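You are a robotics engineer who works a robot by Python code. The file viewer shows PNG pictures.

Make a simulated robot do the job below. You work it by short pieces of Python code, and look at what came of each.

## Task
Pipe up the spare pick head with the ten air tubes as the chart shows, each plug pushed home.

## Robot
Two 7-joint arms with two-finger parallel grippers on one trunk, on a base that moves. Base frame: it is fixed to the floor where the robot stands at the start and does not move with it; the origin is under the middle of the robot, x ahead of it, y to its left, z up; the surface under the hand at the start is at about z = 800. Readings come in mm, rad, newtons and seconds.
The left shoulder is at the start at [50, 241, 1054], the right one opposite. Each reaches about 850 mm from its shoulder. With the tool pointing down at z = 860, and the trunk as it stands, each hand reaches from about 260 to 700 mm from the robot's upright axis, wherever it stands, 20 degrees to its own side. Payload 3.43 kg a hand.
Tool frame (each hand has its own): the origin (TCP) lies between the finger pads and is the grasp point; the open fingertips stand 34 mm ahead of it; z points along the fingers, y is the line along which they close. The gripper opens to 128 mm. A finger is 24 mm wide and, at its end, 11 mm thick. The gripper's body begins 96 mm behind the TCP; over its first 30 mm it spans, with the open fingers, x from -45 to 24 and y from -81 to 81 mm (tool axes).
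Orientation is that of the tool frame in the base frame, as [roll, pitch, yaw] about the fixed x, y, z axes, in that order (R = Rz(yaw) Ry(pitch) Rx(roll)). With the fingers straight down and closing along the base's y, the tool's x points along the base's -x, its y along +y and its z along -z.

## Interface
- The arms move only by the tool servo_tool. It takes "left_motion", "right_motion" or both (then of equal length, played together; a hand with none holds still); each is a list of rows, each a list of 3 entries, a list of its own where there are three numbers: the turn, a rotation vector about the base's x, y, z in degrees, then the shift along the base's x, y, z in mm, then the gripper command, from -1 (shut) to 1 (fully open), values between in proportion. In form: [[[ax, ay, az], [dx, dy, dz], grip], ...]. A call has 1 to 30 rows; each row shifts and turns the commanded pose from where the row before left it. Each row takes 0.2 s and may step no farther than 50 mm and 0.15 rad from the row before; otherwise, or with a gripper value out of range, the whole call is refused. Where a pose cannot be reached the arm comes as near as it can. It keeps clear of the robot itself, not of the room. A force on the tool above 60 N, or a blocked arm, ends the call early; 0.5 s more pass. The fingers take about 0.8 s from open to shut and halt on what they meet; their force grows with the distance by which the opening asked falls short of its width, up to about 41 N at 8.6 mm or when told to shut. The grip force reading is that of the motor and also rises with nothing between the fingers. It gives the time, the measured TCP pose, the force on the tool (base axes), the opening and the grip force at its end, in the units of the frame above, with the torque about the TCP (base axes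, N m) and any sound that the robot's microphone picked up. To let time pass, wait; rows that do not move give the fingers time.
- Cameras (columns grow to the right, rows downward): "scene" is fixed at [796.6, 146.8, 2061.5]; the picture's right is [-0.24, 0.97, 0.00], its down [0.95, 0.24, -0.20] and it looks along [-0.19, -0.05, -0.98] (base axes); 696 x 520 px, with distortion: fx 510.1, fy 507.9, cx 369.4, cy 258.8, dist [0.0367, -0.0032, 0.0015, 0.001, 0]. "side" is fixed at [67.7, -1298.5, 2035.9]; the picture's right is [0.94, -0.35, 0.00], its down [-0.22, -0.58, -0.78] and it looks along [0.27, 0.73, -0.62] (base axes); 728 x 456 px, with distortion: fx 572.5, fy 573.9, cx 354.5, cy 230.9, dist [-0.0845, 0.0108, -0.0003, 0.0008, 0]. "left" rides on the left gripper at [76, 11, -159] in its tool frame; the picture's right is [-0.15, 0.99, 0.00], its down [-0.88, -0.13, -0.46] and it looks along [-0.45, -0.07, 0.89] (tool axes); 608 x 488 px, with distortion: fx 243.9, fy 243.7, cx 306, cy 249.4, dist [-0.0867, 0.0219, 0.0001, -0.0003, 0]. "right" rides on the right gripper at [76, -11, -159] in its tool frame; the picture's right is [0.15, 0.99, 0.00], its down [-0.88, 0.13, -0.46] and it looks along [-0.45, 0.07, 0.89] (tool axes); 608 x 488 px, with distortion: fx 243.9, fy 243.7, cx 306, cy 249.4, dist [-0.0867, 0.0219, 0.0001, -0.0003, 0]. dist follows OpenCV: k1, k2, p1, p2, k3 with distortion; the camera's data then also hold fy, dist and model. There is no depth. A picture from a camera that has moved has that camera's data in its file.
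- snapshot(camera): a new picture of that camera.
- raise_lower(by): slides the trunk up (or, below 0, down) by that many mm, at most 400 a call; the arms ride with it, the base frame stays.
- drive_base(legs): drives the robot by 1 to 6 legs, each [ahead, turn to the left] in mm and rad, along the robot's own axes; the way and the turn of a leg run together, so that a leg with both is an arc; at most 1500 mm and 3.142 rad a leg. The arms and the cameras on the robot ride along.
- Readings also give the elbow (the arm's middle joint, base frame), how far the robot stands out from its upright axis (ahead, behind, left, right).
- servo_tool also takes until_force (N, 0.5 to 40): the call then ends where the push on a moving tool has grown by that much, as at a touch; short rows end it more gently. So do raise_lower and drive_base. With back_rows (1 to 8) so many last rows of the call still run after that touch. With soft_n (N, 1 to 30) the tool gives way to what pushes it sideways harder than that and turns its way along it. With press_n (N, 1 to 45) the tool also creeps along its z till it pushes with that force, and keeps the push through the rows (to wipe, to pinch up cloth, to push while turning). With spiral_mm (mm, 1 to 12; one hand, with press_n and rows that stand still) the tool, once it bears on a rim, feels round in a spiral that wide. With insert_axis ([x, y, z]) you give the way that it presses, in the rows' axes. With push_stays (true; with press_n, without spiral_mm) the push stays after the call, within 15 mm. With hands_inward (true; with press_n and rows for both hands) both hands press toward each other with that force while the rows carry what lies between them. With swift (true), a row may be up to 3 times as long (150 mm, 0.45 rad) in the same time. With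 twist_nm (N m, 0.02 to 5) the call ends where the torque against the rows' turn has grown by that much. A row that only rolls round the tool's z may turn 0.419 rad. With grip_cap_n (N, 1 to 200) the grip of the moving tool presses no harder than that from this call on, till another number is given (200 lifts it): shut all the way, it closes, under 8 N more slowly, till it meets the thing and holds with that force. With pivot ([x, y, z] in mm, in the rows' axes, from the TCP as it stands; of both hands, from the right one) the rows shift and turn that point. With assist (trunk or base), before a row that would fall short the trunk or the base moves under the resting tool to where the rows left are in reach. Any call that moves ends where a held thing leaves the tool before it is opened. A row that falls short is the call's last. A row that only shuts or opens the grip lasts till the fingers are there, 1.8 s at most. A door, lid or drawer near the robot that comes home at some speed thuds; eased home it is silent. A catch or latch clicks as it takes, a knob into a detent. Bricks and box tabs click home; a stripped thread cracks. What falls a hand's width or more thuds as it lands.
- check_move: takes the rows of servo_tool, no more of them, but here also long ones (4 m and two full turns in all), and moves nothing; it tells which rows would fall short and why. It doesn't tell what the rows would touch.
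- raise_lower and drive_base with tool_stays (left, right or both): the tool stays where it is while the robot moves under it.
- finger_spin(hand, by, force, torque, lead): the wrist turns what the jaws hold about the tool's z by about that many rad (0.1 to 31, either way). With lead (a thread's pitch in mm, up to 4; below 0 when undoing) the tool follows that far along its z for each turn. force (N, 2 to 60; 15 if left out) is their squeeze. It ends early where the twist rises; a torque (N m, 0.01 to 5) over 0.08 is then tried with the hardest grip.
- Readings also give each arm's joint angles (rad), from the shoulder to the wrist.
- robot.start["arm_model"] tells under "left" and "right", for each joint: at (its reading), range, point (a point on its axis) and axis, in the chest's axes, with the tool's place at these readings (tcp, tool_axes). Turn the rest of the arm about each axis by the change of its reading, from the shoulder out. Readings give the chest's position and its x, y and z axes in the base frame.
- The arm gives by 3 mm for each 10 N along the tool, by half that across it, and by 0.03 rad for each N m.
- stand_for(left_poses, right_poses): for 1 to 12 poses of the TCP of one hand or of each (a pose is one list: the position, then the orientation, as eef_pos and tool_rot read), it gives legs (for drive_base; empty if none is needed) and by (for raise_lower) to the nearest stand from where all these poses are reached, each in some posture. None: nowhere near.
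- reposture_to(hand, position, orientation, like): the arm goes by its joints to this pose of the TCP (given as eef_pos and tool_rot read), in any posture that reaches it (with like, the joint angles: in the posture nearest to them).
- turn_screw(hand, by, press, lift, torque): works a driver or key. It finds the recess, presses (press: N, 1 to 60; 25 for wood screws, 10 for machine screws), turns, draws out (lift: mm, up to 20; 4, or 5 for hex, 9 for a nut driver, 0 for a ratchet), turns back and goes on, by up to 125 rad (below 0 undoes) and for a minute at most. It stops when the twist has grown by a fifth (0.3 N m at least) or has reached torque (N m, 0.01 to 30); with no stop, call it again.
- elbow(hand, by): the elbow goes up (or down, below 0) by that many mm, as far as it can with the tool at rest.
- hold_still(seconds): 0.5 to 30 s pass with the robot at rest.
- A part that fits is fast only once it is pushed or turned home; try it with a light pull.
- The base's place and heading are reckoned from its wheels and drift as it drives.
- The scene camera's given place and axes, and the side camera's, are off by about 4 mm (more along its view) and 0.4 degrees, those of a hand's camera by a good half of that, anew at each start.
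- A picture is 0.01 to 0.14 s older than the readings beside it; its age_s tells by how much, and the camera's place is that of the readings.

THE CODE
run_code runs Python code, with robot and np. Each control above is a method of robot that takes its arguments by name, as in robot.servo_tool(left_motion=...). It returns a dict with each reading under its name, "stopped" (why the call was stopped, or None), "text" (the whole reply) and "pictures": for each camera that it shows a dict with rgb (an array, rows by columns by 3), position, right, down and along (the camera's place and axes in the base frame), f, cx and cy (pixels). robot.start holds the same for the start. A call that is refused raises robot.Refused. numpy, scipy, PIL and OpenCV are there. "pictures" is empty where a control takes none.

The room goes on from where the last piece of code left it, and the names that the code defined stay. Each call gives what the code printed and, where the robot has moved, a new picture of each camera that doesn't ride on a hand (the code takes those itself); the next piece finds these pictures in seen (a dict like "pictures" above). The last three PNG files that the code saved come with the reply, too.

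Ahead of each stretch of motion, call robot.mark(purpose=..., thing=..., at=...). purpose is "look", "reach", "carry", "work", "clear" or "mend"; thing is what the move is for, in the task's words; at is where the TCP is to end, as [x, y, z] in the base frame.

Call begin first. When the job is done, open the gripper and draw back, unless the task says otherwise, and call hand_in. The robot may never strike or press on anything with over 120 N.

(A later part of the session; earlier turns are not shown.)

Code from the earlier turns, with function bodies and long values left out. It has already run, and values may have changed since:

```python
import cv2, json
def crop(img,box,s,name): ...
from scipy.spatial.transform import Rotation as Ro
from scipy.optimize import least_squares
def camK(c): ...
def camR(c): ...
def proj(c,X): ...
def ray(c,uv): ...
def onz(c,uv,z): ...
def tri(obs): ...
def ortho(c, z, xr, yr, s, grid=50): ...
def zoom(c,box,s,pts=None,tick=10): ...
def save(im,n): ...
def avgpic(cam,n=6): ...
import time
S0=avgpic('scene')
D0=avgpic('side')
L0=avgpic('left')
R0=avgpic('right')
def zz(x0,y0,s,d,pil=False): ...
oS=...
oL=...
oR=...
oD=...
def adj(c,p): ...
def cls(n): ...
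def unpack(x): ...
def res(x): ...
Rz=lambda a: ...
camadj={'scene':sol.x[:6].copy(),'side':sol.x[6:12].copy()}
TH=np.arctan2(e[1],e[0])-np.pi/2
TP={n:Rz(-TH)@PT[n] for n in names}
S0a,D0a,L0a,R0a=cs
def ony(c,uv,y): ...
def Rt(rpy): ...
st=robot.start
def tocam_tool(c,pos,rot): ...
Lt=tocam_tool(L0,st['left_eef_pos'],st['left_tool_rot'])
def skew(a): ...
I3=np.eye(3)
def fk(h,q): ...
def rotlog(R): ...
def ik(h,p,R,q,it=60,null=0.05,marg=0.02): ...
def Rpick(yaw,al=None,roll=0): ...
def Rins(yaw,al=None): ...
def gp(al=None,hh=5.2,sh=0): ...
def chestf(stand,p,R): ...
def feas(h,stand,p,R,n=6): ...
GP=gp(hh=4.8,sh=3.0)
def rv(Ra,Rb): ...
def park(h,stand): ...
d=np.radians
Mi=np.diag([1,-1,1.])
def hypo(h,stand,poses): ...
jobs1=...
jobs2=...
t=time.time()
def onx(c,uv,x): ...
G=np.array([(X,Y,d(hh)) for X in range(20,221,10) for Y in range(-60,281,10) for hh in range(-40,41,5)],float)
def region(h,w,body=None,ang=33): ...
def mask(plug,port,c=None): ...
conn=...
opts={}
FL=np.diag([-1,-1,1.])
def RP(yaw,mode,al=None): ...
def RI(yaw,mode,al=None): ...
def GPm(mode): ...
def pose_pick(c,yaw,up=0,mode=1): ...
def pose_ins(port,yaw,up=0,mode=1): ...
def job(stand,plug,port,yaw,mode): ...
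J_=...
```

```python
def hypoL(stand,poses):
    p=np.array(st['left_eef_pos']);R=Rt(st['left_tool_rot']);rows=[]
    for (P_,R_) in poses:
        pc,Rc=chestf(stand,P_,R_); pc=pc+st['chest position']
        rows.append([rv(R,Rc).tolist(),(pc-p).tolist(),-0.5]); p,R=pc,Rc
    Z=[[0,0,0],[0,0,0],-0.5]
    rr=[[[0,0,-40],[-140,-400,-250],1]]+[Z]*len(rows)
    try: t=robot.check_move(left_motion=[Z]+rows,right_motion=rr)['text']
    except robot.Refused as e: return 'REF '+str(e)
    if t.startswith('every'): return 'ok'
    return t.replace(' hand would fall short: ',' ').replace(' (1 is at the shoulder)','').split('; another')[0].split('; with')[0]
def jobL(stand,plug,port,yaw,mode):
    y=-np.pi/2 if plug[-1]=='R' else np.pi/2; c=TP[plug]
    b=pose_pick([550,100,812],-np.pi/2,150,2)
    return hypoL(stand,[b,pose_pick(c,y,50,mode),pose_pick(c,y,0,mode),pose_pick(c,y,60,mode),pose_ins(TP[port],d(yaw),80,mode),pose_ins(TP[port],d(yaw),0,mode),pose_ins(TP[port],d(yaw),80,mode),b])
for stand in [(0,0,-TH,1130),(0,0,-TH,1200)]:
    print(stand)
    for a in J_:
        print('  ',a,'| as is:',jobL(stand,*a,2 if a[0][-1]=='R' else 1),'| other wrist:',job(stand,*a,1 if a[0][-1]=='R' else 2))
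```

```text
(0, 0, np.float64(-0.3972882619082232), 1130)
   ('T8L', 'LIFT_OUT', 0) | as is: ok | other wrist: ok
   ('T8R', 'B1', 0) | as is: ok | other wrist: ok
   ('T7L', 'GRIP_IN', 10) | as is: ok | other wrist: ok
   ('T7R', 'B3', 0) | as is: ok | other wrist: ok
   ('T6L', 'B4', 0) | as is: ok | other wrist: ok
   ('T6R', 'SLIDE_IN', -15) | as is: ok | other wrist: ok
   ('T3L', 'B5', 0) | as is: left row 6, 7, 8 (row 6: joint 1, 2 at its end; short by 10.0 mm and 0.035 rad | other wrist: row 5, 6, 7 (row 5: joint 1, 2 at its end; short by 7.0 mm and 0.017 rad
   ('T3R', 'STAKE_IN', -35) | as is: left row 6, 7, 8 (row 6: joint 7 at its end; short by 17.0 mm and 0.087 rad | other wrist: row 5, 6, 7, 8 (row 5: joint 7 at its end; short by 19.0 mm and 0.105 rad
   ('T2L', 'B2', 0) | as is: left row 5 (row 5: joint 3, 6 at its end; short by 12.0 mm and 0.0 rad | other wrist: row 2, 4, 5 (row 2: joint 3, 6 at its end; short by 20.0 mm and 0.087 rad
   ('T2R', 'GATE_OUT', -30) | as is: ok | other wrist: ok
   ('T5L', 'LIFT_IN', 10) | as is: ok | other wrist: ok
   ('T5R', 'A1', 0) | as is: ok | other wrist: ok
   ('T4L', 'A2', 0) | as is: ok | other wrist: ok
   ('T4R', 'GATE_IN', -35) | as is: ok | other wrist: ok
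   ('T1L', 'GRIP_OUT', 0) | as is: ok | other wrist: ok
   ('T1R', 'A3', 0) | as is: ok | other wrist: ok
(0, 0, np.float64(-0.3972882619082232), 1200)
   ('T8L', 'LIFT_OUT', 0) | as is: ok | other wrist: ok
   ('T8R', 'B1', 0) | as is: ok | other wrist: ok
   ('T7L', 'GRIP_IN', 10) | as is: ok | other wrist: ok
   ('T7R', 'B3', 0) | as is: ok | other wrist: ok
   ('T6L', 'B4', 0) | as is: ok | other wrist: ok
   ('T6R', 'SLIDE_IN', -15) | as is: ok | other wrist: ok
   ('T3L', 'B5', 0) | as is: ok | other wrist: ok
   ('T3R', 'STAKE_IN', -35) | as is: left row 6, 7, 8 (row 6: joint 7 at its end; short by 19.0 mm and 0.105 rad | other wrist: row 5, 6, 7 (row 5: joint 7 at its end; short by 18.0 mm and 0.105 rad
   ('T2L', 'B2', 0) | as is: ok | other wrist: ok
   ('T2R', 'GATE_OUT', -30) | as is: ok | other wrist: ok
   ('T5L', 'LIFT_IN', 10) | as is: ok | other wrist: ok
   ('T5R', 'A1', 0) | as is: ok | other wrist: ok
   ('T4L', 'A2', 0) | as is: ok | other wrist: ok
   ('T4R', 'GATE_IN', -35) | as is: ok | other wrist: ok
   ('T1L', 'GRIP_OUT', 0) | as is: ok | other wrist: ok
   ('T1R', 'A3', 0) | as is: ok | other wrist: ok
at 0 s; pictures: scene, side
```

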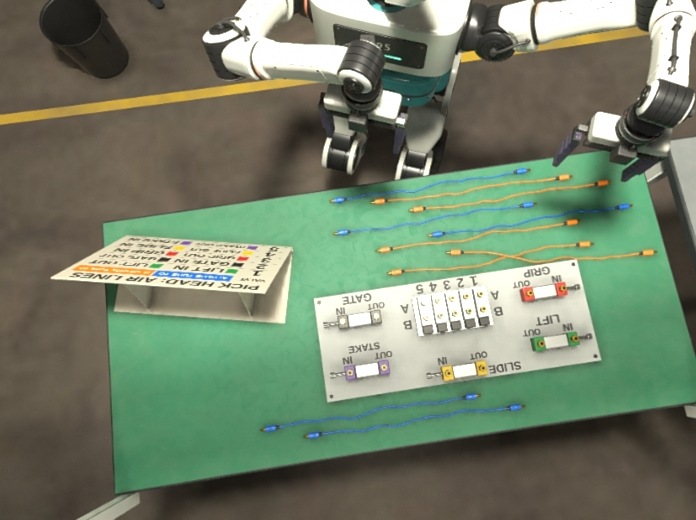

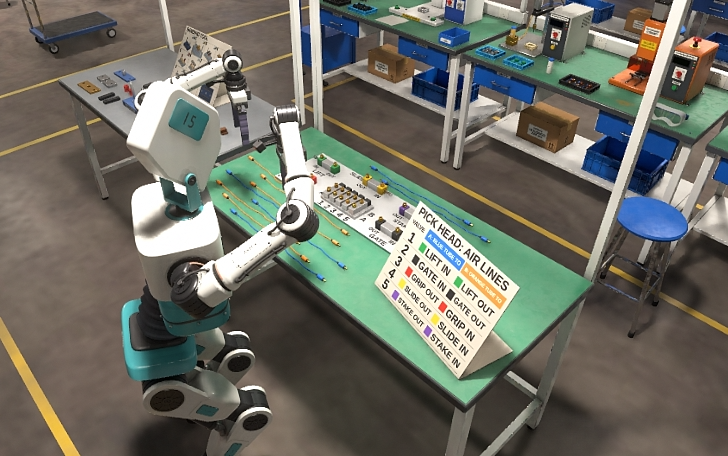

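```python
from scipy.interpolate import PchipInterpolator
from scipy.ndimage import gaussian_filter1d
QT=Rz(TH); OT=np.zeros(3)          # table frame -> reading frame
def toB(p): return QT@np.array(p,float)+OT
def toT(p): return QT.T@(np.array(p,float)-OT)
cur=dict(st)
def upd(r):
    global cur; cur={**cur,**{k:v for k,v in r.items() if k!='pictures'}}; return r
def now(h='left'): return toT(cur[h+'_eef_pos']),QT.T@Rt(cur[h+'_tool_rot'])
gv=lambda w: float(np.clip(w/64-1,-1,1))
GRIP={'left':1.0,'right':1.0}
def plan(ways,h='left',v=42,w=0.135,g=None,gspan=(0,1),n=None,blend=25,start=None):
    """rows through table-frame poses, corners rounded, eased at both ends"""
    ps=[now(h) if start is None else start]+list(ways); Pp=[ps[0][0]];Q_=[Ro.from_matrix(ps[0][1]).as_quat()]
    for (a,Ra),(b,Rb) in zip(ps[:-1],ps[1:]):
        r=rotlog(Rb@Ra.T); m=max(2,int(max(np.linalg.norm(b-a)/v,np.linalg.norm(r)/w)*40))
        for s in np.arange(1,m+1)/m:
            Pp.append(a+(b-a)*s); q=(Ro.from_rotvec(r*s)*Ro.from_matrix(Ra)).as_quat(); Q_.append(q if q@Q_[-1]>0 else -q)
    A=np.c_[np.array(Pp),np.array(Q_)]; sg=blend/v*40; k=min(int(4*sg)+1,len(A)-1)
    Ax=np.vstack([2*A[0]-A[k:0:-1],A,2*A[-1]-A[-2:-k-2:-1]]); A=gaussian_filter1d(Ax,min(sg,k/4),axis=0,mode='nearest')[k:k+len(A)]
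    L=(len(A)-1)/40; N=n or int(np.ceil(L+1.0))
    vel=np.ones(N); 
    if N>2: vel[0]=vel[-1]=0.5
    s=np.r_[0,np.cumsum(vel)]/vel.sum()*(len(A)-1)
    B=np.stack([np.interp(s,np.arange(len(A)),A[:,j]) for j in range(7)],1)
    Rs=Ro.from_quat(B[:,3:]).as_matrix(); g0=GRIP[h]; g1=g0 if g is None else g; rows=[]
    for i in range(N):
        f=np.clip(((i+1)/N-gspan[0])/(gspan[1]-gspan[0]),0,1)
        rows.append([(QT@rv(Rs[i],Rs[i+1])).tolist(),(QT@(B[i+1,:3]-B[i,:3])).tolist(),float(g0+(g1-g0)*f)])
    return rows
def brief(r,h='left'):
    p,R=now(h); print('stop:',r['stopped'],'| T',p.round(1),'F',(QT.T@np.array(r[h+'_contact_force'])).round(1),'w',r[h+'_grip_width'],'gf',r[h+'_gripper_force'],'q',np.round(r[h+'_joint angles'],2),'elb',toT(r[h+'_elbow']).round(),'chest',r['chest position'][2],'t',r['clock'],{k:v for k,v in r.items() if k not in st and k!='pictures'})
def run(rows,right=None,check=True,**kw):
    a=dict(left_motion=rows)
    if right is not None: a['right_motion']=right
    if check:
        t=robot.check_move(**a)['text']
        if not t.startswith('every'): raise RuntimeError(t)
    r=upd(robot.servo_tool(**a,**kw)); GRIP['left']=rows[-1][2]; brief(r); return r
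SHOTS=[]
def shot(n=4):
    c=avgpic('left',n); c['tcpB']=np.array(cur['left_eef_pos']); c['RB']=Rt(cur['left_tool_rot']); c['w']=cur['left_grip_width']; SHOTS.append(c); return c
mode_of=lambda plug: 2 if plug[-1]=='R' else 1
robot.mark(purpose='reach',thing='orange air tube, right plug',at=toB(pose_pick(TP['T8R'],d(-85),0,2)[0]).tolist())
r=upd(robot.raise_lower(by=115)); brief(r)
hov=pose_pick(TP['T8R'],d(-82),45,2)
mid=pose_pick(TP['T8R']+[-40,90,0],d(-85),170,2)
rows=plan([mid,hov],g=gv(30),gspan=(0.1,0.8))
pr,Rr=now('right')
rr=plan([(toT([300,-200,1170]),Rz(d(-20))@Rr),(toT([215,-380,1010]),Rz(d(-40))@Rr)],h='right',n=len(rows))
print(len(rows),max(np.linalg.norm(x[1]) for x in rr),robot.check_move(left_motion=rows,right_motion=rr)['text'])
```

```text
stop: None | T [ 478.3  325.8 1209.5] F [-0.4 -0.2  0. ] w 127.9 gf 0.0 q [ 0.2   2.1   0.2   1.6   2.14 -1.92  0.13] elb [ 230.  453. 1327.] chest 1168.9 t 2.0 {}
15 35.35848444254287 every row is in reach
at 2 s; pictures: scene, side
```

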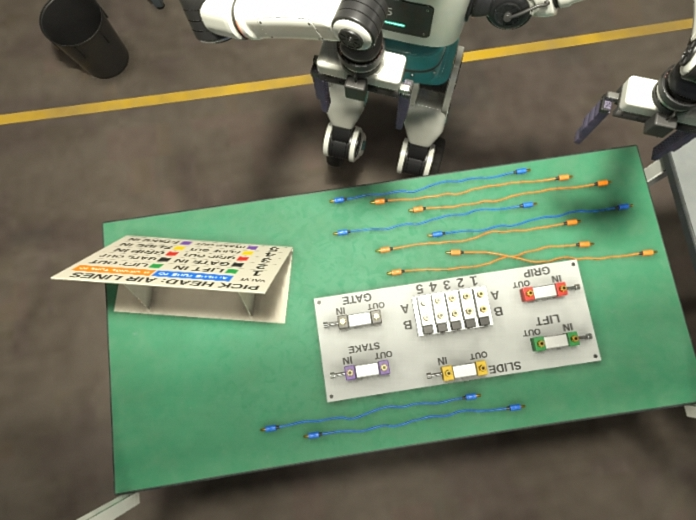

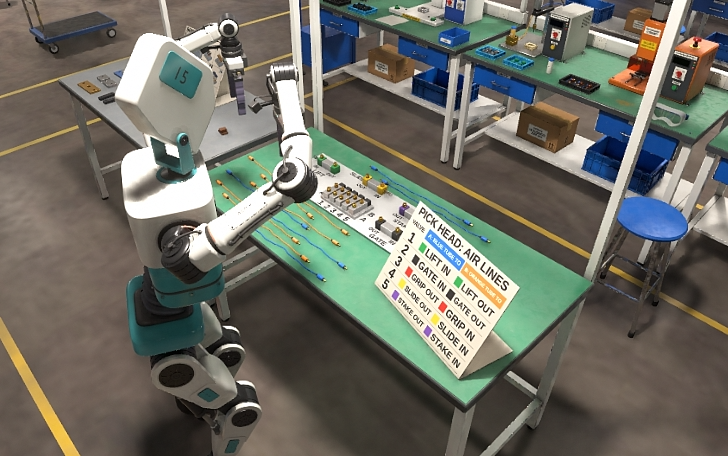

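```python
def inT(c):
    e=dict(c); e['position']=toT(c['position'])
    for k in('right','down','along'): e[k]=QT.T@np.array(c[k])
    return e
def fixedT(c,name):   # fixed cameras live in the true frame
    c=adj(c,camadj[name]); e=dict(c); Q=Rz(TH); e['position']=Q.T@c['position']
    for k in('right','down','along'): e[k]=Q.T@np.array(c[k])
    return e
PARTS=[(12,24.5,2.9,2.9),(-12,12,6.1,6.1),(-19,-12,2.9,4.0),(-30,-19,2,2)]
def basis(dv):
    a=np.cross(dv,[0.3,0.5,0.81]); a/=np.linalg.norm(a); return a,np.cross(dv,a)
ANG=np.linspace(0,2*np.pi,28,endpoint=False)
def plug_polys(c,cen,dv,parts=None):
    a,b=basis(dv); ring=np.cos(ANG)[:,None]*a+np.sin(ANG)[:,None]*b; out=[]
    for i,(s0,s1,r0,r1) in enumerate(parts or PARTS):
        X=np.vstack([cen+dv*s0+ring*r0,cen+dv*s1+ring*r1]+([cen+dv*(s1+1.5)+ring*1.6] if i==0 else []))
        uv=proj(c,X); hull=cv2.convexHull(uv.astype(np.float32))[:,0]
        out.append((np.linalg.norm(cen+dv*(s0+s1)/2-c['position']),i,hull))
    s=np.dot(dv,cen-c['position'])
    return out if s>0 else out[::-1]
def render(polys,box,n,ss=6,blur=0.7):
    x0,y0,x1,y1=box; lab=np.zeros(((y1-y0)*ss,(x1-x0)*ss),np.uint8)
    for _,i,h in polys: cv2.fillConvexPoly(lab,np.round((((h-[x0,y0])+.5)*ss-.5)*16).astype(np.int32),i+1,8,4)
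    return np.stack([cv2.GaussianBlur(cv2.resize((lab==k).astype(np.float32),(x1-x0,y1-y0),interpolation=cv2.INTER_AREA),(0,0),blur) for k in range(n+1)],-1)
def feat(rgb):
    f=rgb.astype(float)+8; s=f.sum(-1,keepdims=True); return np.concatenate([f/s*6,0.35*np.log(s)],-1)
def finger_polys(c,p,R,w):
    out=[]
    for sg in(1,-1):
        for (z0,z1,t) in((-9,34.3,10),(-96,-9,16)):
            X=np.array([[x,sg*(w/2+y),z] for x in(-12,12) for y in(0,t) for z in(z0,z1)])@R.T+p
            out.append(cv2.convexHull(proj(c,X).astype(np.float32))[:,0])
    return out
def fit_plug(c,cen,yaw,z=None,hide=None,search=0,blur=0.7,pose=None,x0=None,steps=None):
    cen=np.array(cen,float); z=cen[2] if z is None else z
    if pose is None:
        pose=lambda x:(np.array([x[0],x[1],z]),np.array([np.cos(x[2]/25),np.sin(x[2]/25),0])); x0=np.array([cen[0],cen[1],yaw*25])
    x=np.array(x0,float); F_=feat(c['rgb']); scale=np.linalg.norm(pose(x)[0]-c['position'])/c['f']
    for outer in range(2):
        pl=plug_polys(c,*pose(x)); al=np.vstack([h for _,i,h in pl if i<3]); m=int(4+(search/scale if outer==0 else 0))
        box=[max(0,int(al[:,0].min())-m),max(0,int(al[:,1].min())-m),min(F_.shape[1],int(al[:,0].max())+m+1),min(F_.shape[0],int(al[:,1].max())+m+1)]
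        W=np.zeros((box[3]-box[1],box[2]-box[0]),np.uint8)
        cv2.fillConvexPoly(W,np.round(cv2.convexHull(al)[:,0]-box[:2]).astype(np.int32),1); W=cv2.dilate(W,cv2.getStructuringElement(cv2.MORPH_ELLIPSE,(2*m+1,2*m+1)))
        if hide is not None:
            H=np.zeros_like(W)
            for h in hide: cv2.fillConvexPoly(H,np.round(h-box[:2]).astype(np.int32),1)
            W[cv2.dilate(H,np.ones((3,3),np.uint8))>0]=0
        W=W>0; Y=F_[box[1]:box[3],box[0]:box[2]][W]
        def f(x):
            A=render(plug_polys(c,*pose(x)),box,4,blur=blur)[W]; A=np.c_[A[:,0],A[:,1],A[:,2]+A[:,4],A[:,3]]
            co=np.linalg.solve(A.T@A+1e-3*np.eye(4),A.T@Y); return (A@co-Y).ravel()
        if search and outer==0:
            gs=np.arange(-search,search+.1,max(2.5,search/4)); best=min(((np.sum(f(x+np.r_[a,b,np.zeros(len(x)-2)])**2),a,b) for a in gs for b in gs)); x[:2]+=best[1:]
        for it in range(12):
            r0=f(x); hs=max(0.25,0.3*scale); J=np.stack([(f(x+hs*e)-f(x-hs*e))/(2*hs) for e in np.eye(len(x))],1)
            dx=-np.linalg.solve(J.T@J+1e-4*np.eye(len(x)),J.T@r0); dx*=min(1,3/np.abs(dx).max()); x+=dx
            if np.abs(dx).max()<0.02: break
    return x,pose(x),np.sqrt(np.mean(r0**2))
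def draw(c,polys,box,s,pts=None,tick=0):
    im=zoom(c,box,s,pts,tick)
    for h in polys: cv2.polylines(im,[np.round((np.array(h)-[int(box[0]),int(box[1])])*s).astype(np.int32)],True,(255,0,255),1)
    return im
S1=fixedT(avgpic('scene',4),'scene')
PL={}; tiles=[]
for i in range(1,11):
    for e_,y in(('L',90),('R',-90)):
        n=f'T{i}{e_}'; x,(cc,dv),er=fit_plug(S1,TP[n],d(y)); PL[n]=(cc,x[2]/25); print(n,cc.round(1),round(np.degrees(x[2]/25),1),round(er,3))
        u=proj(S1,cc)[0]; tiles.append(draw(S1,[h for _,_,h in plug_polys(S1,cc,dv)],(int(u[0])-15,int(u[1])-8,int(u[0])+15,int(u[1])+8),9))
save(np.vstack([np.hstack(tiles[4*k:4*k+4]) for k in range(5)]),'a.png')
```

```text
T1L [375.4 277.6 811.8] 90.9 0.057
T1R [ 381.3 -196.2  811.8] -89.3 0.07
T2L [409.6 379.2 811.8] 89.3 0.081
T2R [400.5 -93.8 811.8] -92.0 0.134
T3L [439.4 473.4 811.8] 90.4 0.106
T3R [436.6  -1.2 811.8] -90.3 0.077
T4L [467.3 274.4 811.8] 90.0 0.056
T4R [ 467.9 -199.9  811.8] -90.6 0.063
T5L [508.5 508.8 811.8] 90.4 0.074
T5R [508.4  35.2 811.8] -89.8 0.062
T6L [528.8 374.1 811.8] 90.7 0.104
T6R [ 528.4 -100.8  811.8] -89.8 0.076
T7L [589.3 391.3 811.8] 86.5 0.088
T7R [589.6 -81.1 811.8] -90.1 0.077
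T8L [633.7 537.8 811.8] 87.8 0.091
T8R [561.9  71.9 811.8] -97.9 0.076
T9L [910.   42.4 811.8] 90.6 0.069
T9R [ 910.4 -430.5  811.8] -89.3 0.066
T10L [948.7 139.5 811.8] 88.7 0.067
T10R [ 940.5 -333.6  811.8] -90.4 0.068
at 2 s; pictures: a.png
```

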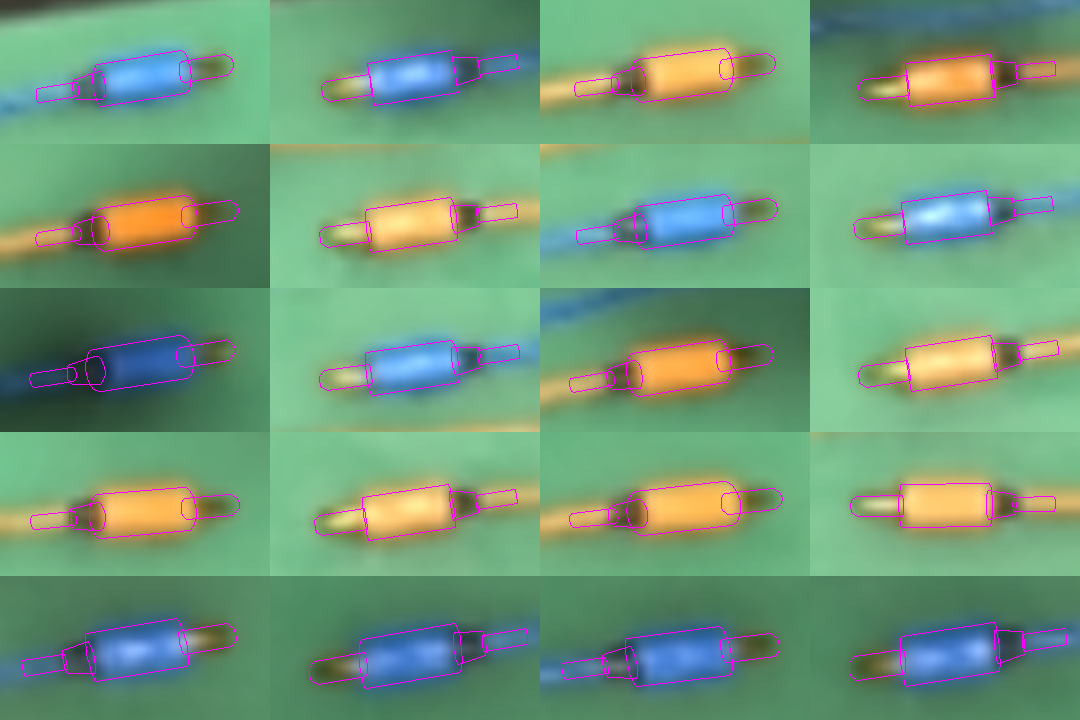

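```python
c8,y8=PL['T8R']
hov=pose_pick(c8,y8,45,2)
mid=pose_pick(c8+[-40,90,0],y8,170,2)
rows=plan([mid,hov],g=gv(30),gspan=(0.1,0.8))
pr,Rr=now('right')
rr=plan([(toT([300,-200,1170]),Rz(d(-20))@Rr),(toT([215,-380,1010]),Rz(d(-40))@Rr)],h='right',n=len(rows))
r=run(rows,rr)
p,R=now(); print('err',p-hov[0],rv(hov[1],R))
c=shot(); cT=inT(c)
print(tocam_tool(c,cur['left_eef_pos'],cur['left_tool_rot'])['position'])
save(zoom(cT,(0,0,608,400),2.2,proj(cT,[TP[k] for k in TP if k[0]!='T' and (TP[k]-cT['position'])@cT['along']>50]),50),'a.png')
u=proj(cT,c8)[0]
save(draw(cT,[h for _,_,h in plug_polys(cT,c8,np.array([np.cos(y8),np.sin(y8),0]))]+finger_polys(cT,p,R,c['w']),(u[0]-50,u[1]-60,u[0]+50,u[1]+40),8,tick=10),'b.png')
```

```text
stop: None | T [565.   91.1 882.5] F [-0.5 -0.9  0.4] w 30.0 gf 0.0 q [ 0.8   1.21 -0.98  1.5   2.2  -1.09 -1.38] elb [ 338.  426. 1090.] chest 1167.9 t 5.8 {"left joints allow a turn about the tool's z of": [1.745, -4.538], "right joints allow a turn about the tool's z of": [4.712, -1.222]}
err [ 0.2  -1.93 -0.53] [ 0.08 -0.11  0.01]
[  76.25   10.41 -161.18]
at 6 s; pictures: scene, side, a.png, b.png
```

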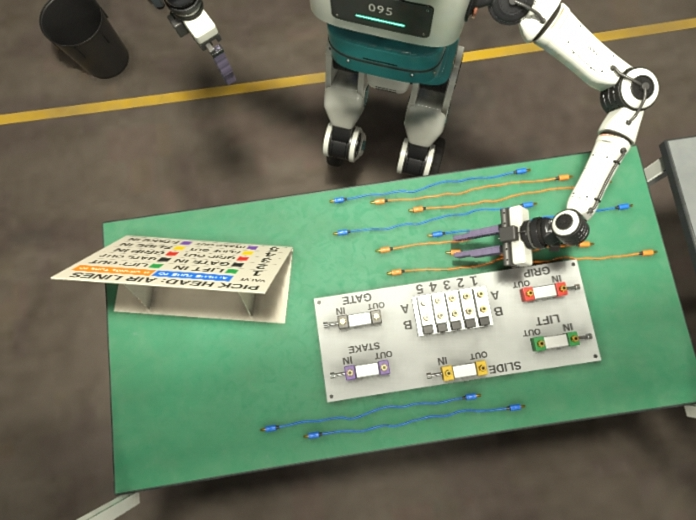

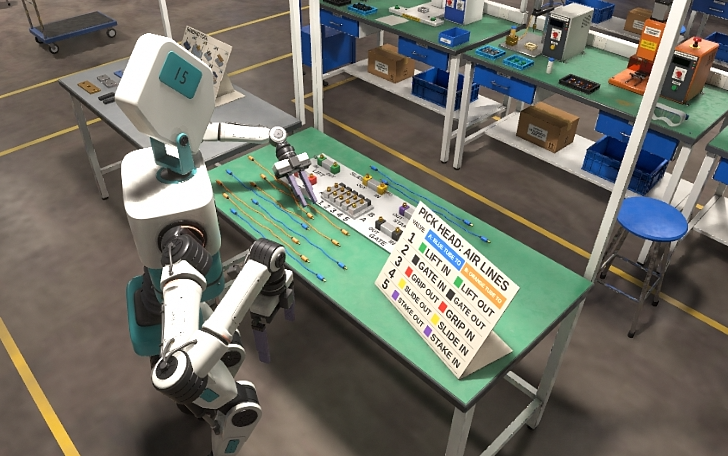

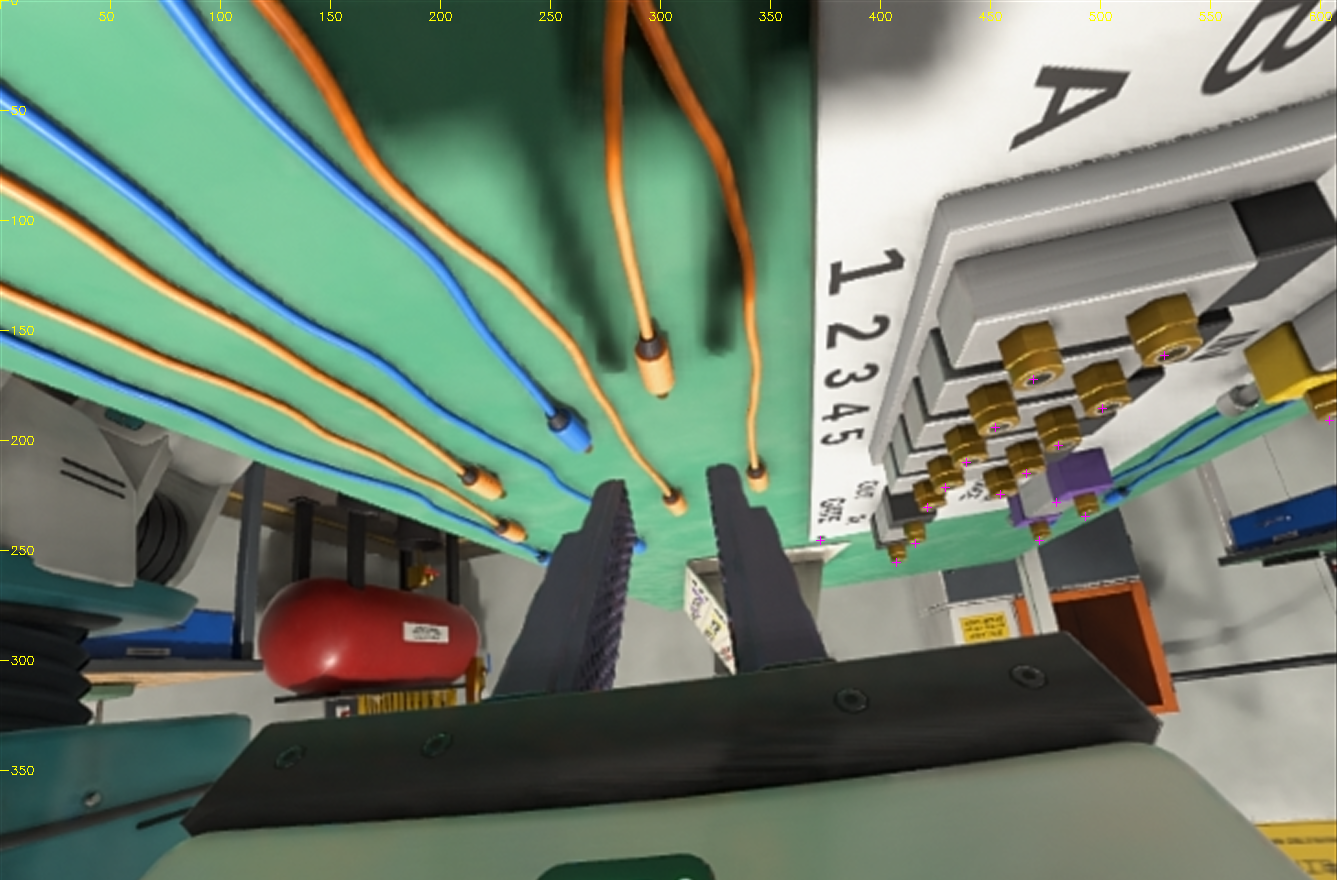

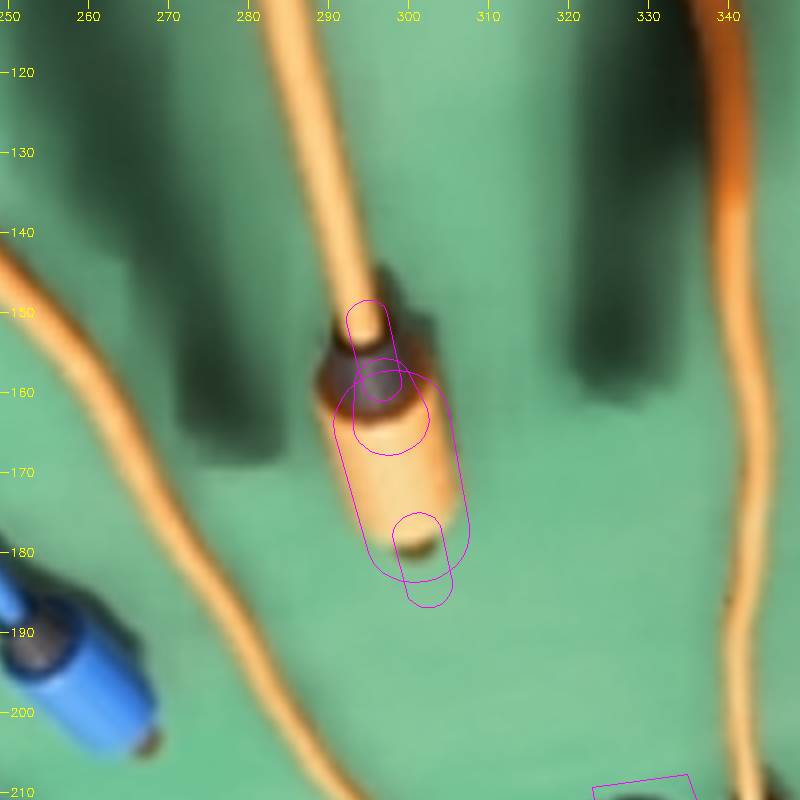

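```python
save(zoom(cT,(390,120,608,270),7,None,10),'a.png')
def fkB(h='left'):
    x,R,_,_=fk(h,np.array(cur[h+'_joint angles'])); A=np.array(cur['chest axes']); return A.T@x+cur['chest position'],A.T@R
print(fkB()[0],cur['left_eef_pos'],c['position']-c['RB']@[76,11,-159],toB(hov[0]),cur['chest axes'],cur['robot x, y, heading'])
print([ (k,c[k]) for k in ('position','right','down','along')])
print([ (k,tocam_tool(c,cur['left_eef_pos'],cur['left_tool_rot'])[k].round(4).tolist()) for k in ('right','down','along')])
print([ (k,Lt[k].round(4).tolist()) for k in ('right','down','along')])
```

```text
[486.19 302.65 883.46] [485.8, 302.6, 882.5] [484.76 304.22 883.71] [484.87 304.3  883.03] [[1.0, 0.0001, 0.0001], [-0.0001, 1.0, 0.0001], [-0.0001, -0.0001, 1.0]] [-1.0, 0.6, -0.0]
[('position', array([451.6, 471.9, 928. ])), ('right', array([0.98, 0.16, 0.12])), ('down', array([-0.07, -0.24,  0.97])), ('along', array([ 0.18, -0.96, -0.23]))]
[('right', [-0.1484, 0.989, 0.0002]), ('down', [-0.8798, -0.1318, -0.4566]), ('along', [-0.4516, -0.068, 0.8897])]
[('right', [-0.1477, 0.989, -0.0012]), ('down', [-0.8807, -0.1322, -0.455]), ('along', [-0.4501, -0.0661, 0.8904])]
at 6 s; pictures: a.png
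```

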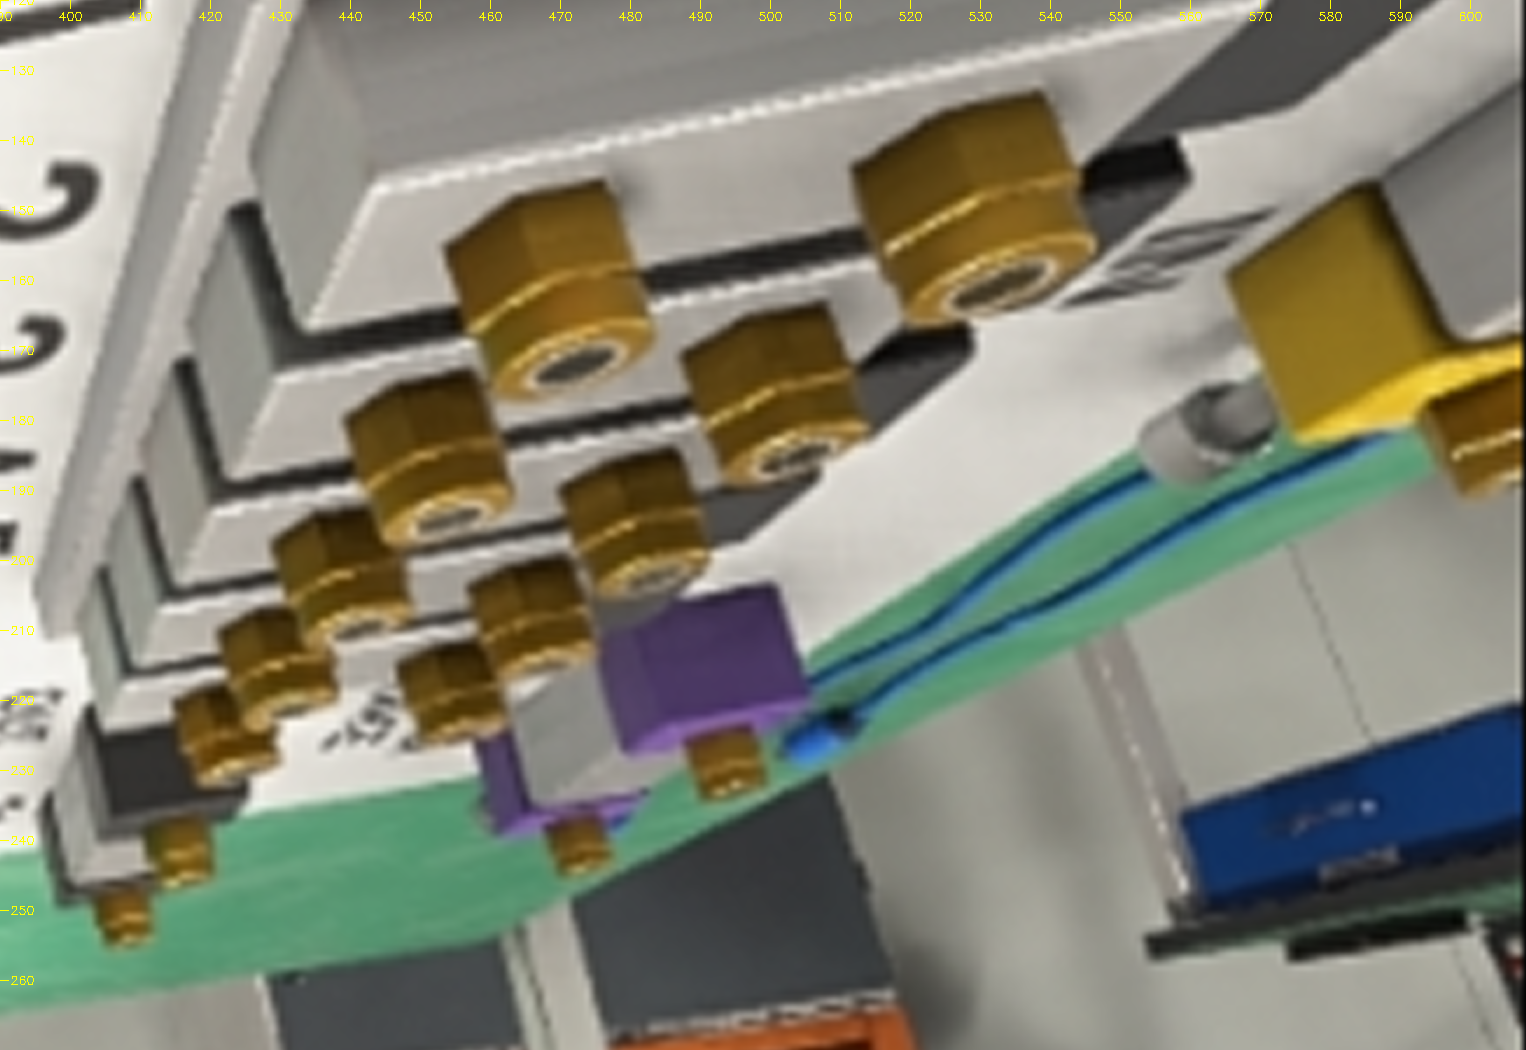

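```python
PARTS[:]=[(12,23,2.9,2.9),(-12,12,6.1,6.1),(-19,-12,2.9,4.3),(-26,-19,2,2)]
Q0=Rz(TH)
def rawT(c):
    e=dict(c); e['position']=Q0.T@c['position']
    for k in('right','down','along'): e[k]=Q0.T@np.array(c[k])
    return e
def handadj(c,he,noise=np.zeros(6),od=np.zeros(3)):
    # c in raw table axes, with c['RT'] the tool's axes there; he in tool axes; od = drift of the base about c['base']
    RT=c['RT']; e=adj(c,np.r_[RT@he[:3]+noise[:3],RT@he[3:]+noise[3:]])
    if np.any(od):
        Qd=Rz(d(od[2])); e['position']=Qd@(e['position']-c['base'])+c['base']+[od[0],od[1],0]
        for k in('right','down','along'): e[k]=Qd@e[k]
    return e
VIEWS=[]
def addview(kind,c,o,sd=0.3,RB=None,stand=0):
    e=rawT(c); e.pop('rgb',None)
    if RB is not None: e['RT']=Q0.T@RB; e['base']=Q0.T@np.r_[cur['robot x, y, heading'][:2],0]
    VIEWS.append(dict(kind=kind,c=e,o=dict(o),sd=sd,stand=stand))
def plugobs(cT_,ks,blur=0.7,hide=None,dz=0,search=0):
    o={}
    for k in ks:
        x,(cc,dv),er=fit_plug(cT_,PL[k][0]+[0,0,dz],PL[k][1],blur=blur,hide=hide,search=search); o[k]=proj(cT_,cc)[0]
    return o
allp=[k for k in PL]
o=dict(oS); o.update({k:proj(S1,PL[k][0])[0] for k in allp}); addview('scene',S0,o,0.25)
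o=dict(oD); o.update(plugobs(fixedT(D0,'side'),[k for k in oD if k[0]=='T'])); addview('side',D0,o,0.4)
o=dict(oL); o.update(plugobs(rawT(L0a),[k for k in oL if k[0]=='T'])); addview('left',L0,o,0.35,Rt(st['left_tool_rot']))
o=dict(oR); o.update(plugobs(rawT(R0a),[k for k in oR if k[0]=='T'])); addview('right',R0,o,0.35,Rt(st['right_tool_rot']))
o=zz(390,120,7,dict(A1=(575,367),A2=(455,519),A3=(359,624),A4=(289,705),A5=(234,769),B1=(1001,284),B2=(800,457),B3=(655,578),B4=(545,658),B5=(461,730),STAKE_OUT=(732,792),STAKE_IN=(583,868),GATE_OUT=(186,880),GATE_IN=(127,940)))
o.update(plugobs(cT,['T8R','T5R','T3R','T7R'],dz=-3.5)); addview('left',c,o,0.35,c['RB'])
CY=['GATE','GRIP','LIFT','SLIDE','STAKE']
def bundle(verbose=True):
    global HE,MAP,OD,camT
    pts=sorted(k for k in set().union(*[v['o'] for v in VIEWS]) if k[0] in 'Ts' and '_' not in k); ns=max(v['stand'] for v in VIEWS)
    hv=[i for i,v in enumerate(VIEWS) if v['kind'] in('left','right')]
    x0=np.r_[np.zeros(24),[809,813,857,855],[678.4,104,36,34,0],np.concatenate([TP[k+'_OUT'][:2] for k in CY]),np.concatenate([TP[k][:2] for k in pts]),np.zeros(6*len(hv)),np.zeros(3*ns)]
    def un(x):
        M={}; zt,zs,zb,zc=x[24:28]; X,Y,px,py,a=x[28:33]; Qa=Rz(d(a))
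        for j in range(5):
            for i,rw in enumerate('AB'): M[f'{rw}{j+1}']=np.array([X,Y,zb])+Qa@[px*i,-py*j,0]
        for j,k in enumerate(CY):
            M[k+'_OUT']=np.r_[x[33+2*j:35+2*j],zc]; M[k+'_IN']=M[k+'_OUT']+Qa@[0,80 if k in('GRIP','LIFT') else -80,0]
        for j,k in enumerate(pts): M[k]=np.r_[x[43+2*j:45+2*j],zt if k[0]=='T' else zs]
        b=43+2*len(pts); nz=x[b:b+6*len(hv)].reshape(-1,6); od=np.vstack([np.zeros(3),x[b+6*len(hv):].reshape(-1,3)]); cs=[]
        for i,v in enumerate(VIEWS):
            j=['scene','side','left','right'].index(v['kind']); pp=x[6*j:6*j+6]
            cs.append(adj(v['c'],pp) if j<2 else handadj(v['c'],pp,nz[hv.index(i)],od[v['stand']]))
        return M,cs,nz,od
    def f(x):
        M,cs,nz,od=un(x); r=[]
        for v,cc in zip(VIEWS,cs):
            ks=list(v['o']); r.append(((proj(cc,[M[k] for k in ks])-np.array([v['o'][k] for k in ks]))/v['sd']).ravel())
        r+=[x[:12]/np.tile([5,5,5,.4,.4,.4],2),x[12:24]/np.tile([2.2,2.2,2.2,.25,.25,.25],2),(nz/[.7,.7,.7,.08,.08,.08]).ravel(),(od[1:]/[15,15,2]).ravel()]
        r+=[np.array([(x[24]-zz_)/ss_ for zz_,ss_ in ZOBS])]
        return np.concatenate(r)
    s=least_squares(f,x0,loss='soft_l1',f_scale=2); MAP,cs,nz,OD=un(s.x); HE=s.x[12:18].copy(); camT={'scene':s.x[:6].copy(),'side':s.x[6:12].copy()}
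    sd=np.sqrt(np.diag(np.linalg.inv(s.jac.T@s.jac)))
    print('HE',HE,'sd',sd[12:18],'\nz',s.x[24:28],sd[24:28],'block',s.x[28:33],sd[28:30],'rms',np.sqrt(np.mean(s.fun**2)),'OD',OD[1:])
    if verbose:
        print('noise',nz[-3:])
        v=VIEWS[-1]; print({k:tuple(np.round(proj(cs[-1],MAP[k])[0]-v['o'][k],1).tolist()) for k in v['o']})
    return cs
ZOBS=[(809,20)]
cs=bundle(); print({k:MAP[k].round(1).tolist() for k in ('B1','A1','T8R','T8L','LIFT_OUT','GATE_IN')})
```

```text
HE [ 2.13  2.26  0.73  0.11 -0.32  0.12] sd [1.31 1.24 1.44 0.1  0.12 0.12] 
z [807.58 813.9  858.24 855.33] [1.63 1.81 1.6  1.66] block [680.61 105.96  36.17  34.06  -0.01] [1.24 1.2 ] rms 0.8201170365882747 OD []
noise [[-0.16  0.22  0.35  0.    0.04 -0.09]
 [ 0.05  0.21 -0.04 -0.01 -0.02  0.01]
 [ 0.02 -0.36 -0.25 -0.06  0.06  0.05]]
{'A1': (0.3, -0.4), 'A2': (-0.9, -0.2), 'A3': (-0.2, 0.2), 'A4': (0.1, 0.1), 'A5': (0.4, -0.1), 'B1': (0.3, 0.2), 'B2': (-0.5, -0.2), 'B3': (-0.3, -0.5), 'B4': (0.1, 0.6), 'B5': (0.3, 0.1), 'STAKE_OUT': (0.1, 0.1), 'STAKE_IN': (-0.1, 0.0), 'GATE_OUT': (-0.1, 0.0), 'GATE_IN': (-0.0, -0.1), 'T8R': (0.1, 0.3), 'T5R': (0.0, 0.1), 'T3R': (0.0, 0.2), 'T7R': (0.2, 0.0)}
{'B1': [716.8, 105.9, 858.2], 'A1': [680.6, 106.0, 858.2], 'T8R': [563.7, 75.7, 807.6], 'T8L': [635.5, 542.2, 807.6], 'LIFT_OUT': [815.2, 223.0, 855.3], 'GATE_IN': [695.7, -226.6, 855.3]}
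at 6 s; pictures: none, as the robot has not moved
```

```python
NOM=np.array([76,11,-159.])
def handcam(c):
    e=inT(c); e['RT']=QT.T@c['RB']; return handadj(e,HE)
def tcp_of(c):
    # mean of the pose reading and the camera's own place
    R=QT.T@c['RB']; return (toT(c['tcpB'])+toT(c['position']-c['RB']@NOM))/2,R
def toolcam(c):
    e=dict(c); e.update(position=NOM.copy(),right=np.array([-0.148,0.989,0]),down=np.array([-0.8803,-0.1317,-0.4557]),along=np.array([-0.4507,-0.0674,0.8901]),RT=I3); return handadj(e,HE)
tiles=[]
for cc,w in((L0,127.9),(SHOTS[-1],30.0)):
    ct=toolcam(cc); fp=finger_polys(ct,np.zeros(3),I3,w)
    for sg in(-1,1):
        u=proj(ct,[0,sg*w/2,30])[0]; tiles.append(draw(ct,fp,(int(u[0])-25,int(u[1])-25,int(u[0])+25,int(u[1])+25),8,tick=10))
save(np.vstack([np.hstack(tiles[:2]),np.hstack(tiles[2:])]),'a.png')
```

```text
at 6 s; pictures: a.png
```

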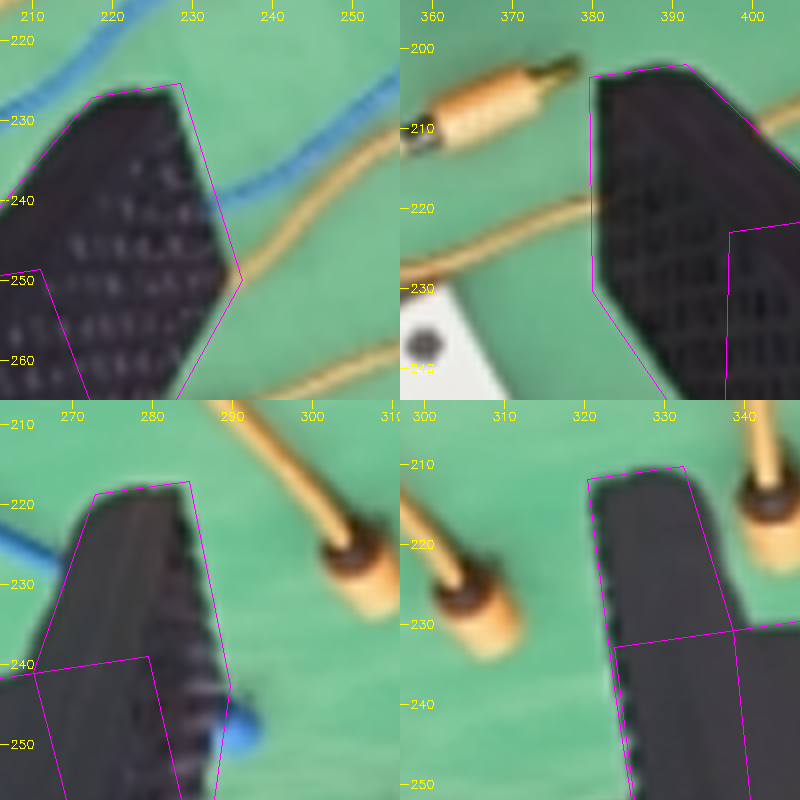

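```python
def campose(c):
    e=inT(c); Mt=camR(dict(right=[-0.148,0.989,0],down=[-0.8803,-0.1317,-0.4557],along=[-0.4507,-0.0674,0.8901])); R=camR(e).T@Mt
    return e['position']-R@NOM,R
def meas_plug(c,cen,yaw,search=0,name='a.png'):
    hc=handcam(c); p,R=campose(c); fp=finger_polys(hc,p,R,c['w']+1)
    x,(cc,dv),er=fit_plug(hc,cen,yaw,hide=fp,search=search); u=proj(hc,cc)[0]
    im=draw(hc,[h for _,_,h in plug_polys(hc,cc,dv)],(int(u[0])-50,int(u[1])-40,int(u[0])+50,int(u[1])+40),5)
    if name: save(im,name)
    print('plug',cc.round(1),round(np.degrees(x[2]/25),1),'was',np.round(cen,1),round(np.degrees(yaw),1),'err',round(er,3)); return cc,x[2]/25,im
def vrows(dz,n,g=None): return [[[0,0,0],[0,0,dz/n],GRIP['left'] if g is None else g] for i in range(n)]
c=SHOTS[-1]
cc,yw,_=meas_plug(c,MAP['T8R'],y8)
rows=plan([pose_pick(cc,yw,3.0,2)],v=18,start=campose(c))
r=run(rows)
r=run(vrows(-8,14),until_force=2.5)
print(r['text'])
c=shot(2); p,R=campose(c); print('corner z',(p+R@[12,0,34])[2],(now()[0]+now()[1]@[12,0,34])[2])
save(zoom(c,(240,160,360,280),6,tick=10),'b.png')
```

```text
plug [563.6  76.7 807.6] -98.5 was [563.7  75.7 807.6] -97.9 err 0.153
stop: None | T [566.9  98.1 835.4] F [ 0.3 -0.3 -0.3] w 30.0 gf 0.1 q [ 0.72  1.15 -0.98  1.4   2.2  -1.08 -1.5 ] elb [ 340.  418. 1068.] chest 1167.8 t 6.9 {"left joints allow a turn about the tool's z of": [1.571, -4.712]}
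stop: stopped in row 10 (left hand): the force on the tool changed by as much as was asked; the commanded pose now lies on the row's line, as far along as the tool got | T [565.8  97.5 832. ] F [-0.4  0.2  0. ] w 30.0 gf 0.0 q [ 0.72  1.14 -0.98  1.38  2.2  -1.08 -1.5 ] elb [ 340.  416. 1068.] chest 1167.8 t 9.4 {"left joints allow a turn about the tool's z of": [1.571, -4.712], 'stopped in row 10 (left hand)': "the force on the tool changed by as much as was asked; the commanded pose now lies on the row's line, as far along as the tool got"}
clock: 9.4
left_eef_pos: [484.0, 308.8, 832.0]
left_tool_rot: [3.139, 0.872, 1.823]
left_contact_force: [-0.4, 0.0, 0.0]
left_ft_torque: [-0.01, 0.02, -0.04]
left_grip_width: 30.0
left_gripper_force: 0.0
left_joint angles: [0.716, 1.141, -0.979, 1.384, 2.197, -1.077, -1.503]
left_elbow: [152.5, 515.0, 1067.5]
right_eef_pos: [216.4, -377.2, 1009.8]
right_tool_rot: [-3.142, 0.001, 2.44]
right_contact_force: [-0.5, 0.3, 0.5]
right_ft_torque: [-0.01, 0.02, 0.0]
right_grip_width: 128.1
right_gripper_force: 0.1
right_joint angles: [2.07, 1.852, -1.623, 2.506, -1.297, 1.93, -1.733]
right_elbow: [-7.7, -543.7, 1135.5]
left joints allow a turn about the tool's z of: [1.571, -4.712]
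trunk travel left (down, up): [-339.0, 62.0]
robot x, y, heading: [-1.0, 0.6, -0.0]
stands out: [534.0, 280.0, 580.0, 607.0]
chest position: [0.6, -0.6, 1167.8]
chest axes: [[1.0, 0.0, 0.0], [0.0, 1.0, 0.0001], [0.0, -0.0001, 1.0]]
stopped in row 10 (left hand): the force on the tool changed by as much as was asked; the commanded pose now lies on the row's line, as far along as the tool got
corner z 800.7646027585948 800.9405843582875
at 9 s; pictures: scene, side, a.png, b.png
```

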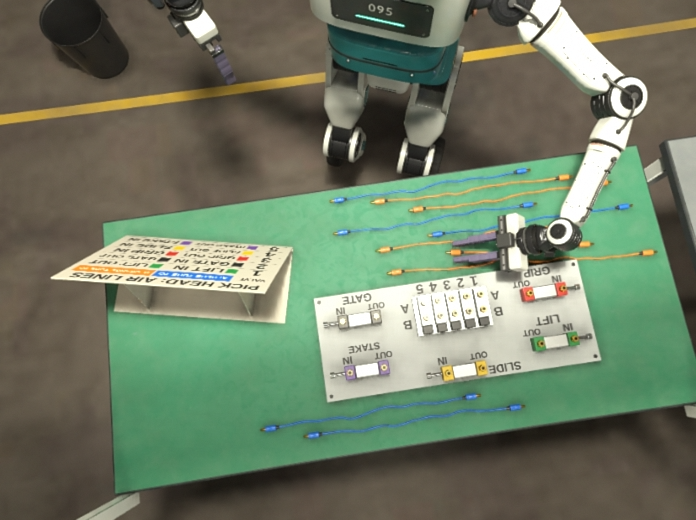

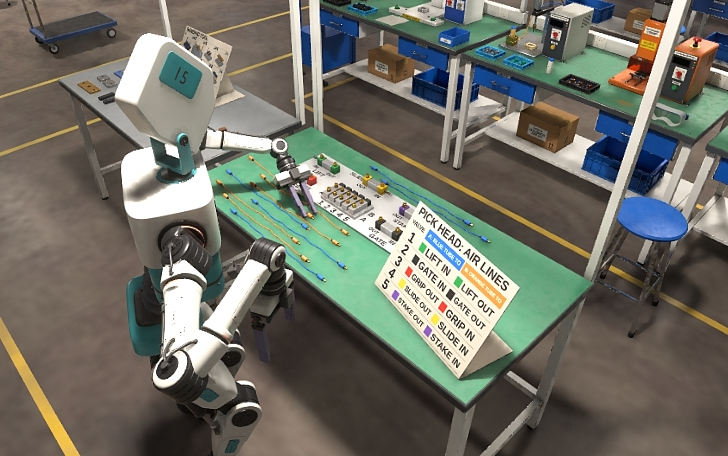

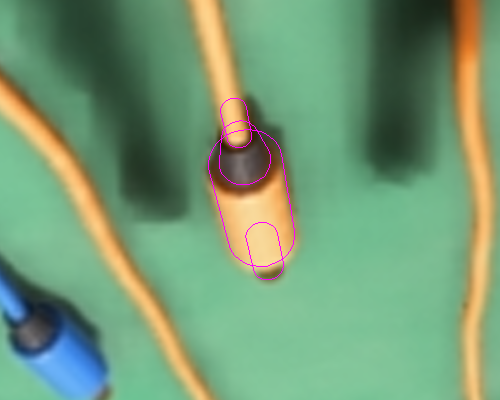

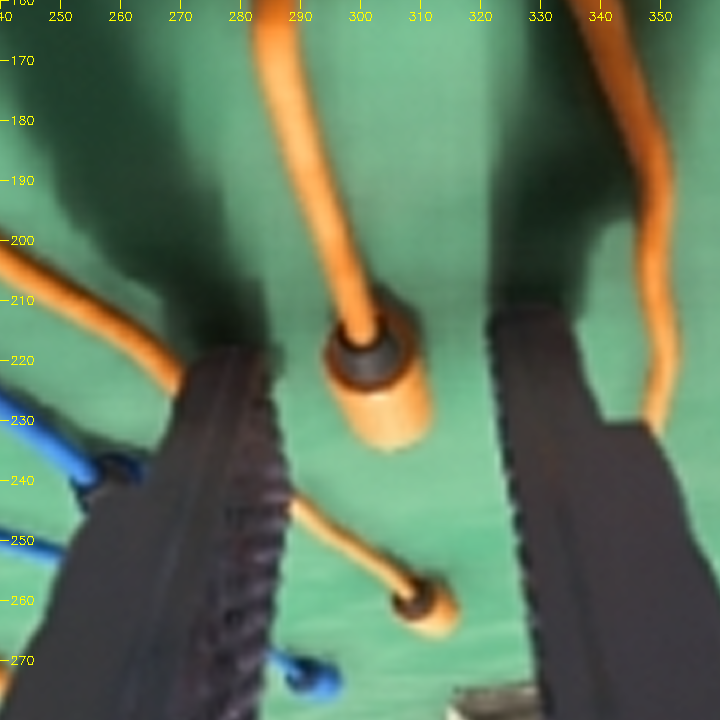

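```python
ZOBS=[(806.3,0.5)]; cs=bundle(False); print({k:MAP[k].round(1).tolist() for k in ('B1','A1','T8R','T8L','LIFT_OUT','GATE_IN')})
ZP=MAP['T8R'][2]
cc,yw,_=meas_plug(SHOTS[-2],MAP['T8R'],y8)
cc2,yw2,_=meas_plug(SHOTS[-1],MAP['T8R'],y8,name=None)
p,R=campose(SHOTS[-1]); tgt=pose_pick(cc,yw,0,2); dl=tgt[0]-p; print('delta',dl)
dl[2]=0.2
robot.mark(purpose='reach',thing='orange air tube, right plug',at=toB(tgt[0]).tolist())
r=run([[[0,0,0],(QT@dl).tolist(),gv(24)],[[0,0,0],[0,0,0],-1]],check=False)
c=shot(3); save(zoom(c,(240,160,360,280),6,tick=10),'b.png')
```

```text
HE [ 2.73  1.98  1.48  0.1  -0.33  0.11] sd [1.06 1.17 1.06 0.1  0.12 0.12] 
z [806.41 812.72 857.12 854.19] [0.48 0.9  0.6  0.68] block [680.37 105.77  36.2   34.08  -0.01] [1.19 1.18] rms 0.8214796055455134 OD []
{'B1': [716.6, 105.8, 857.1], 'A1': [680.4, 105.8, 857.1], 'T8R': [563.3, 75.5, 806.4], 'T8L': [635.2, 542.4, 806.4], 'LIFT_OUT': [815.0, 222.9, 854.2], 'GATE_IN': [695.5, -227.0, 854.2]}
plug [563.3  76.2 806.4] -98.4 was [563.3  75.5 806.4] -97.9 err 0.153
plug [564.6  81.2 806.4] -98.6 was [563.3  75.5 806.4] -97.9 err 0.203
delta [-1.13 -1.99  0.8 ]
stop: None | T [566.4  95.9 830.8] F [-0.7 -0.6  0.1] w 11.2 gf 40.7 q [ 0.71  1.14 -0.98  1.39  2.2  -1.07 -1.5 ] elb [ 338.  417. 1065.] chest 1167.8 t 10.3 {"left joints allow a turn about the tool's z of": [1.571, -4.712]}
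at 10 s; pictures: scene, side, a.png, b.png
```

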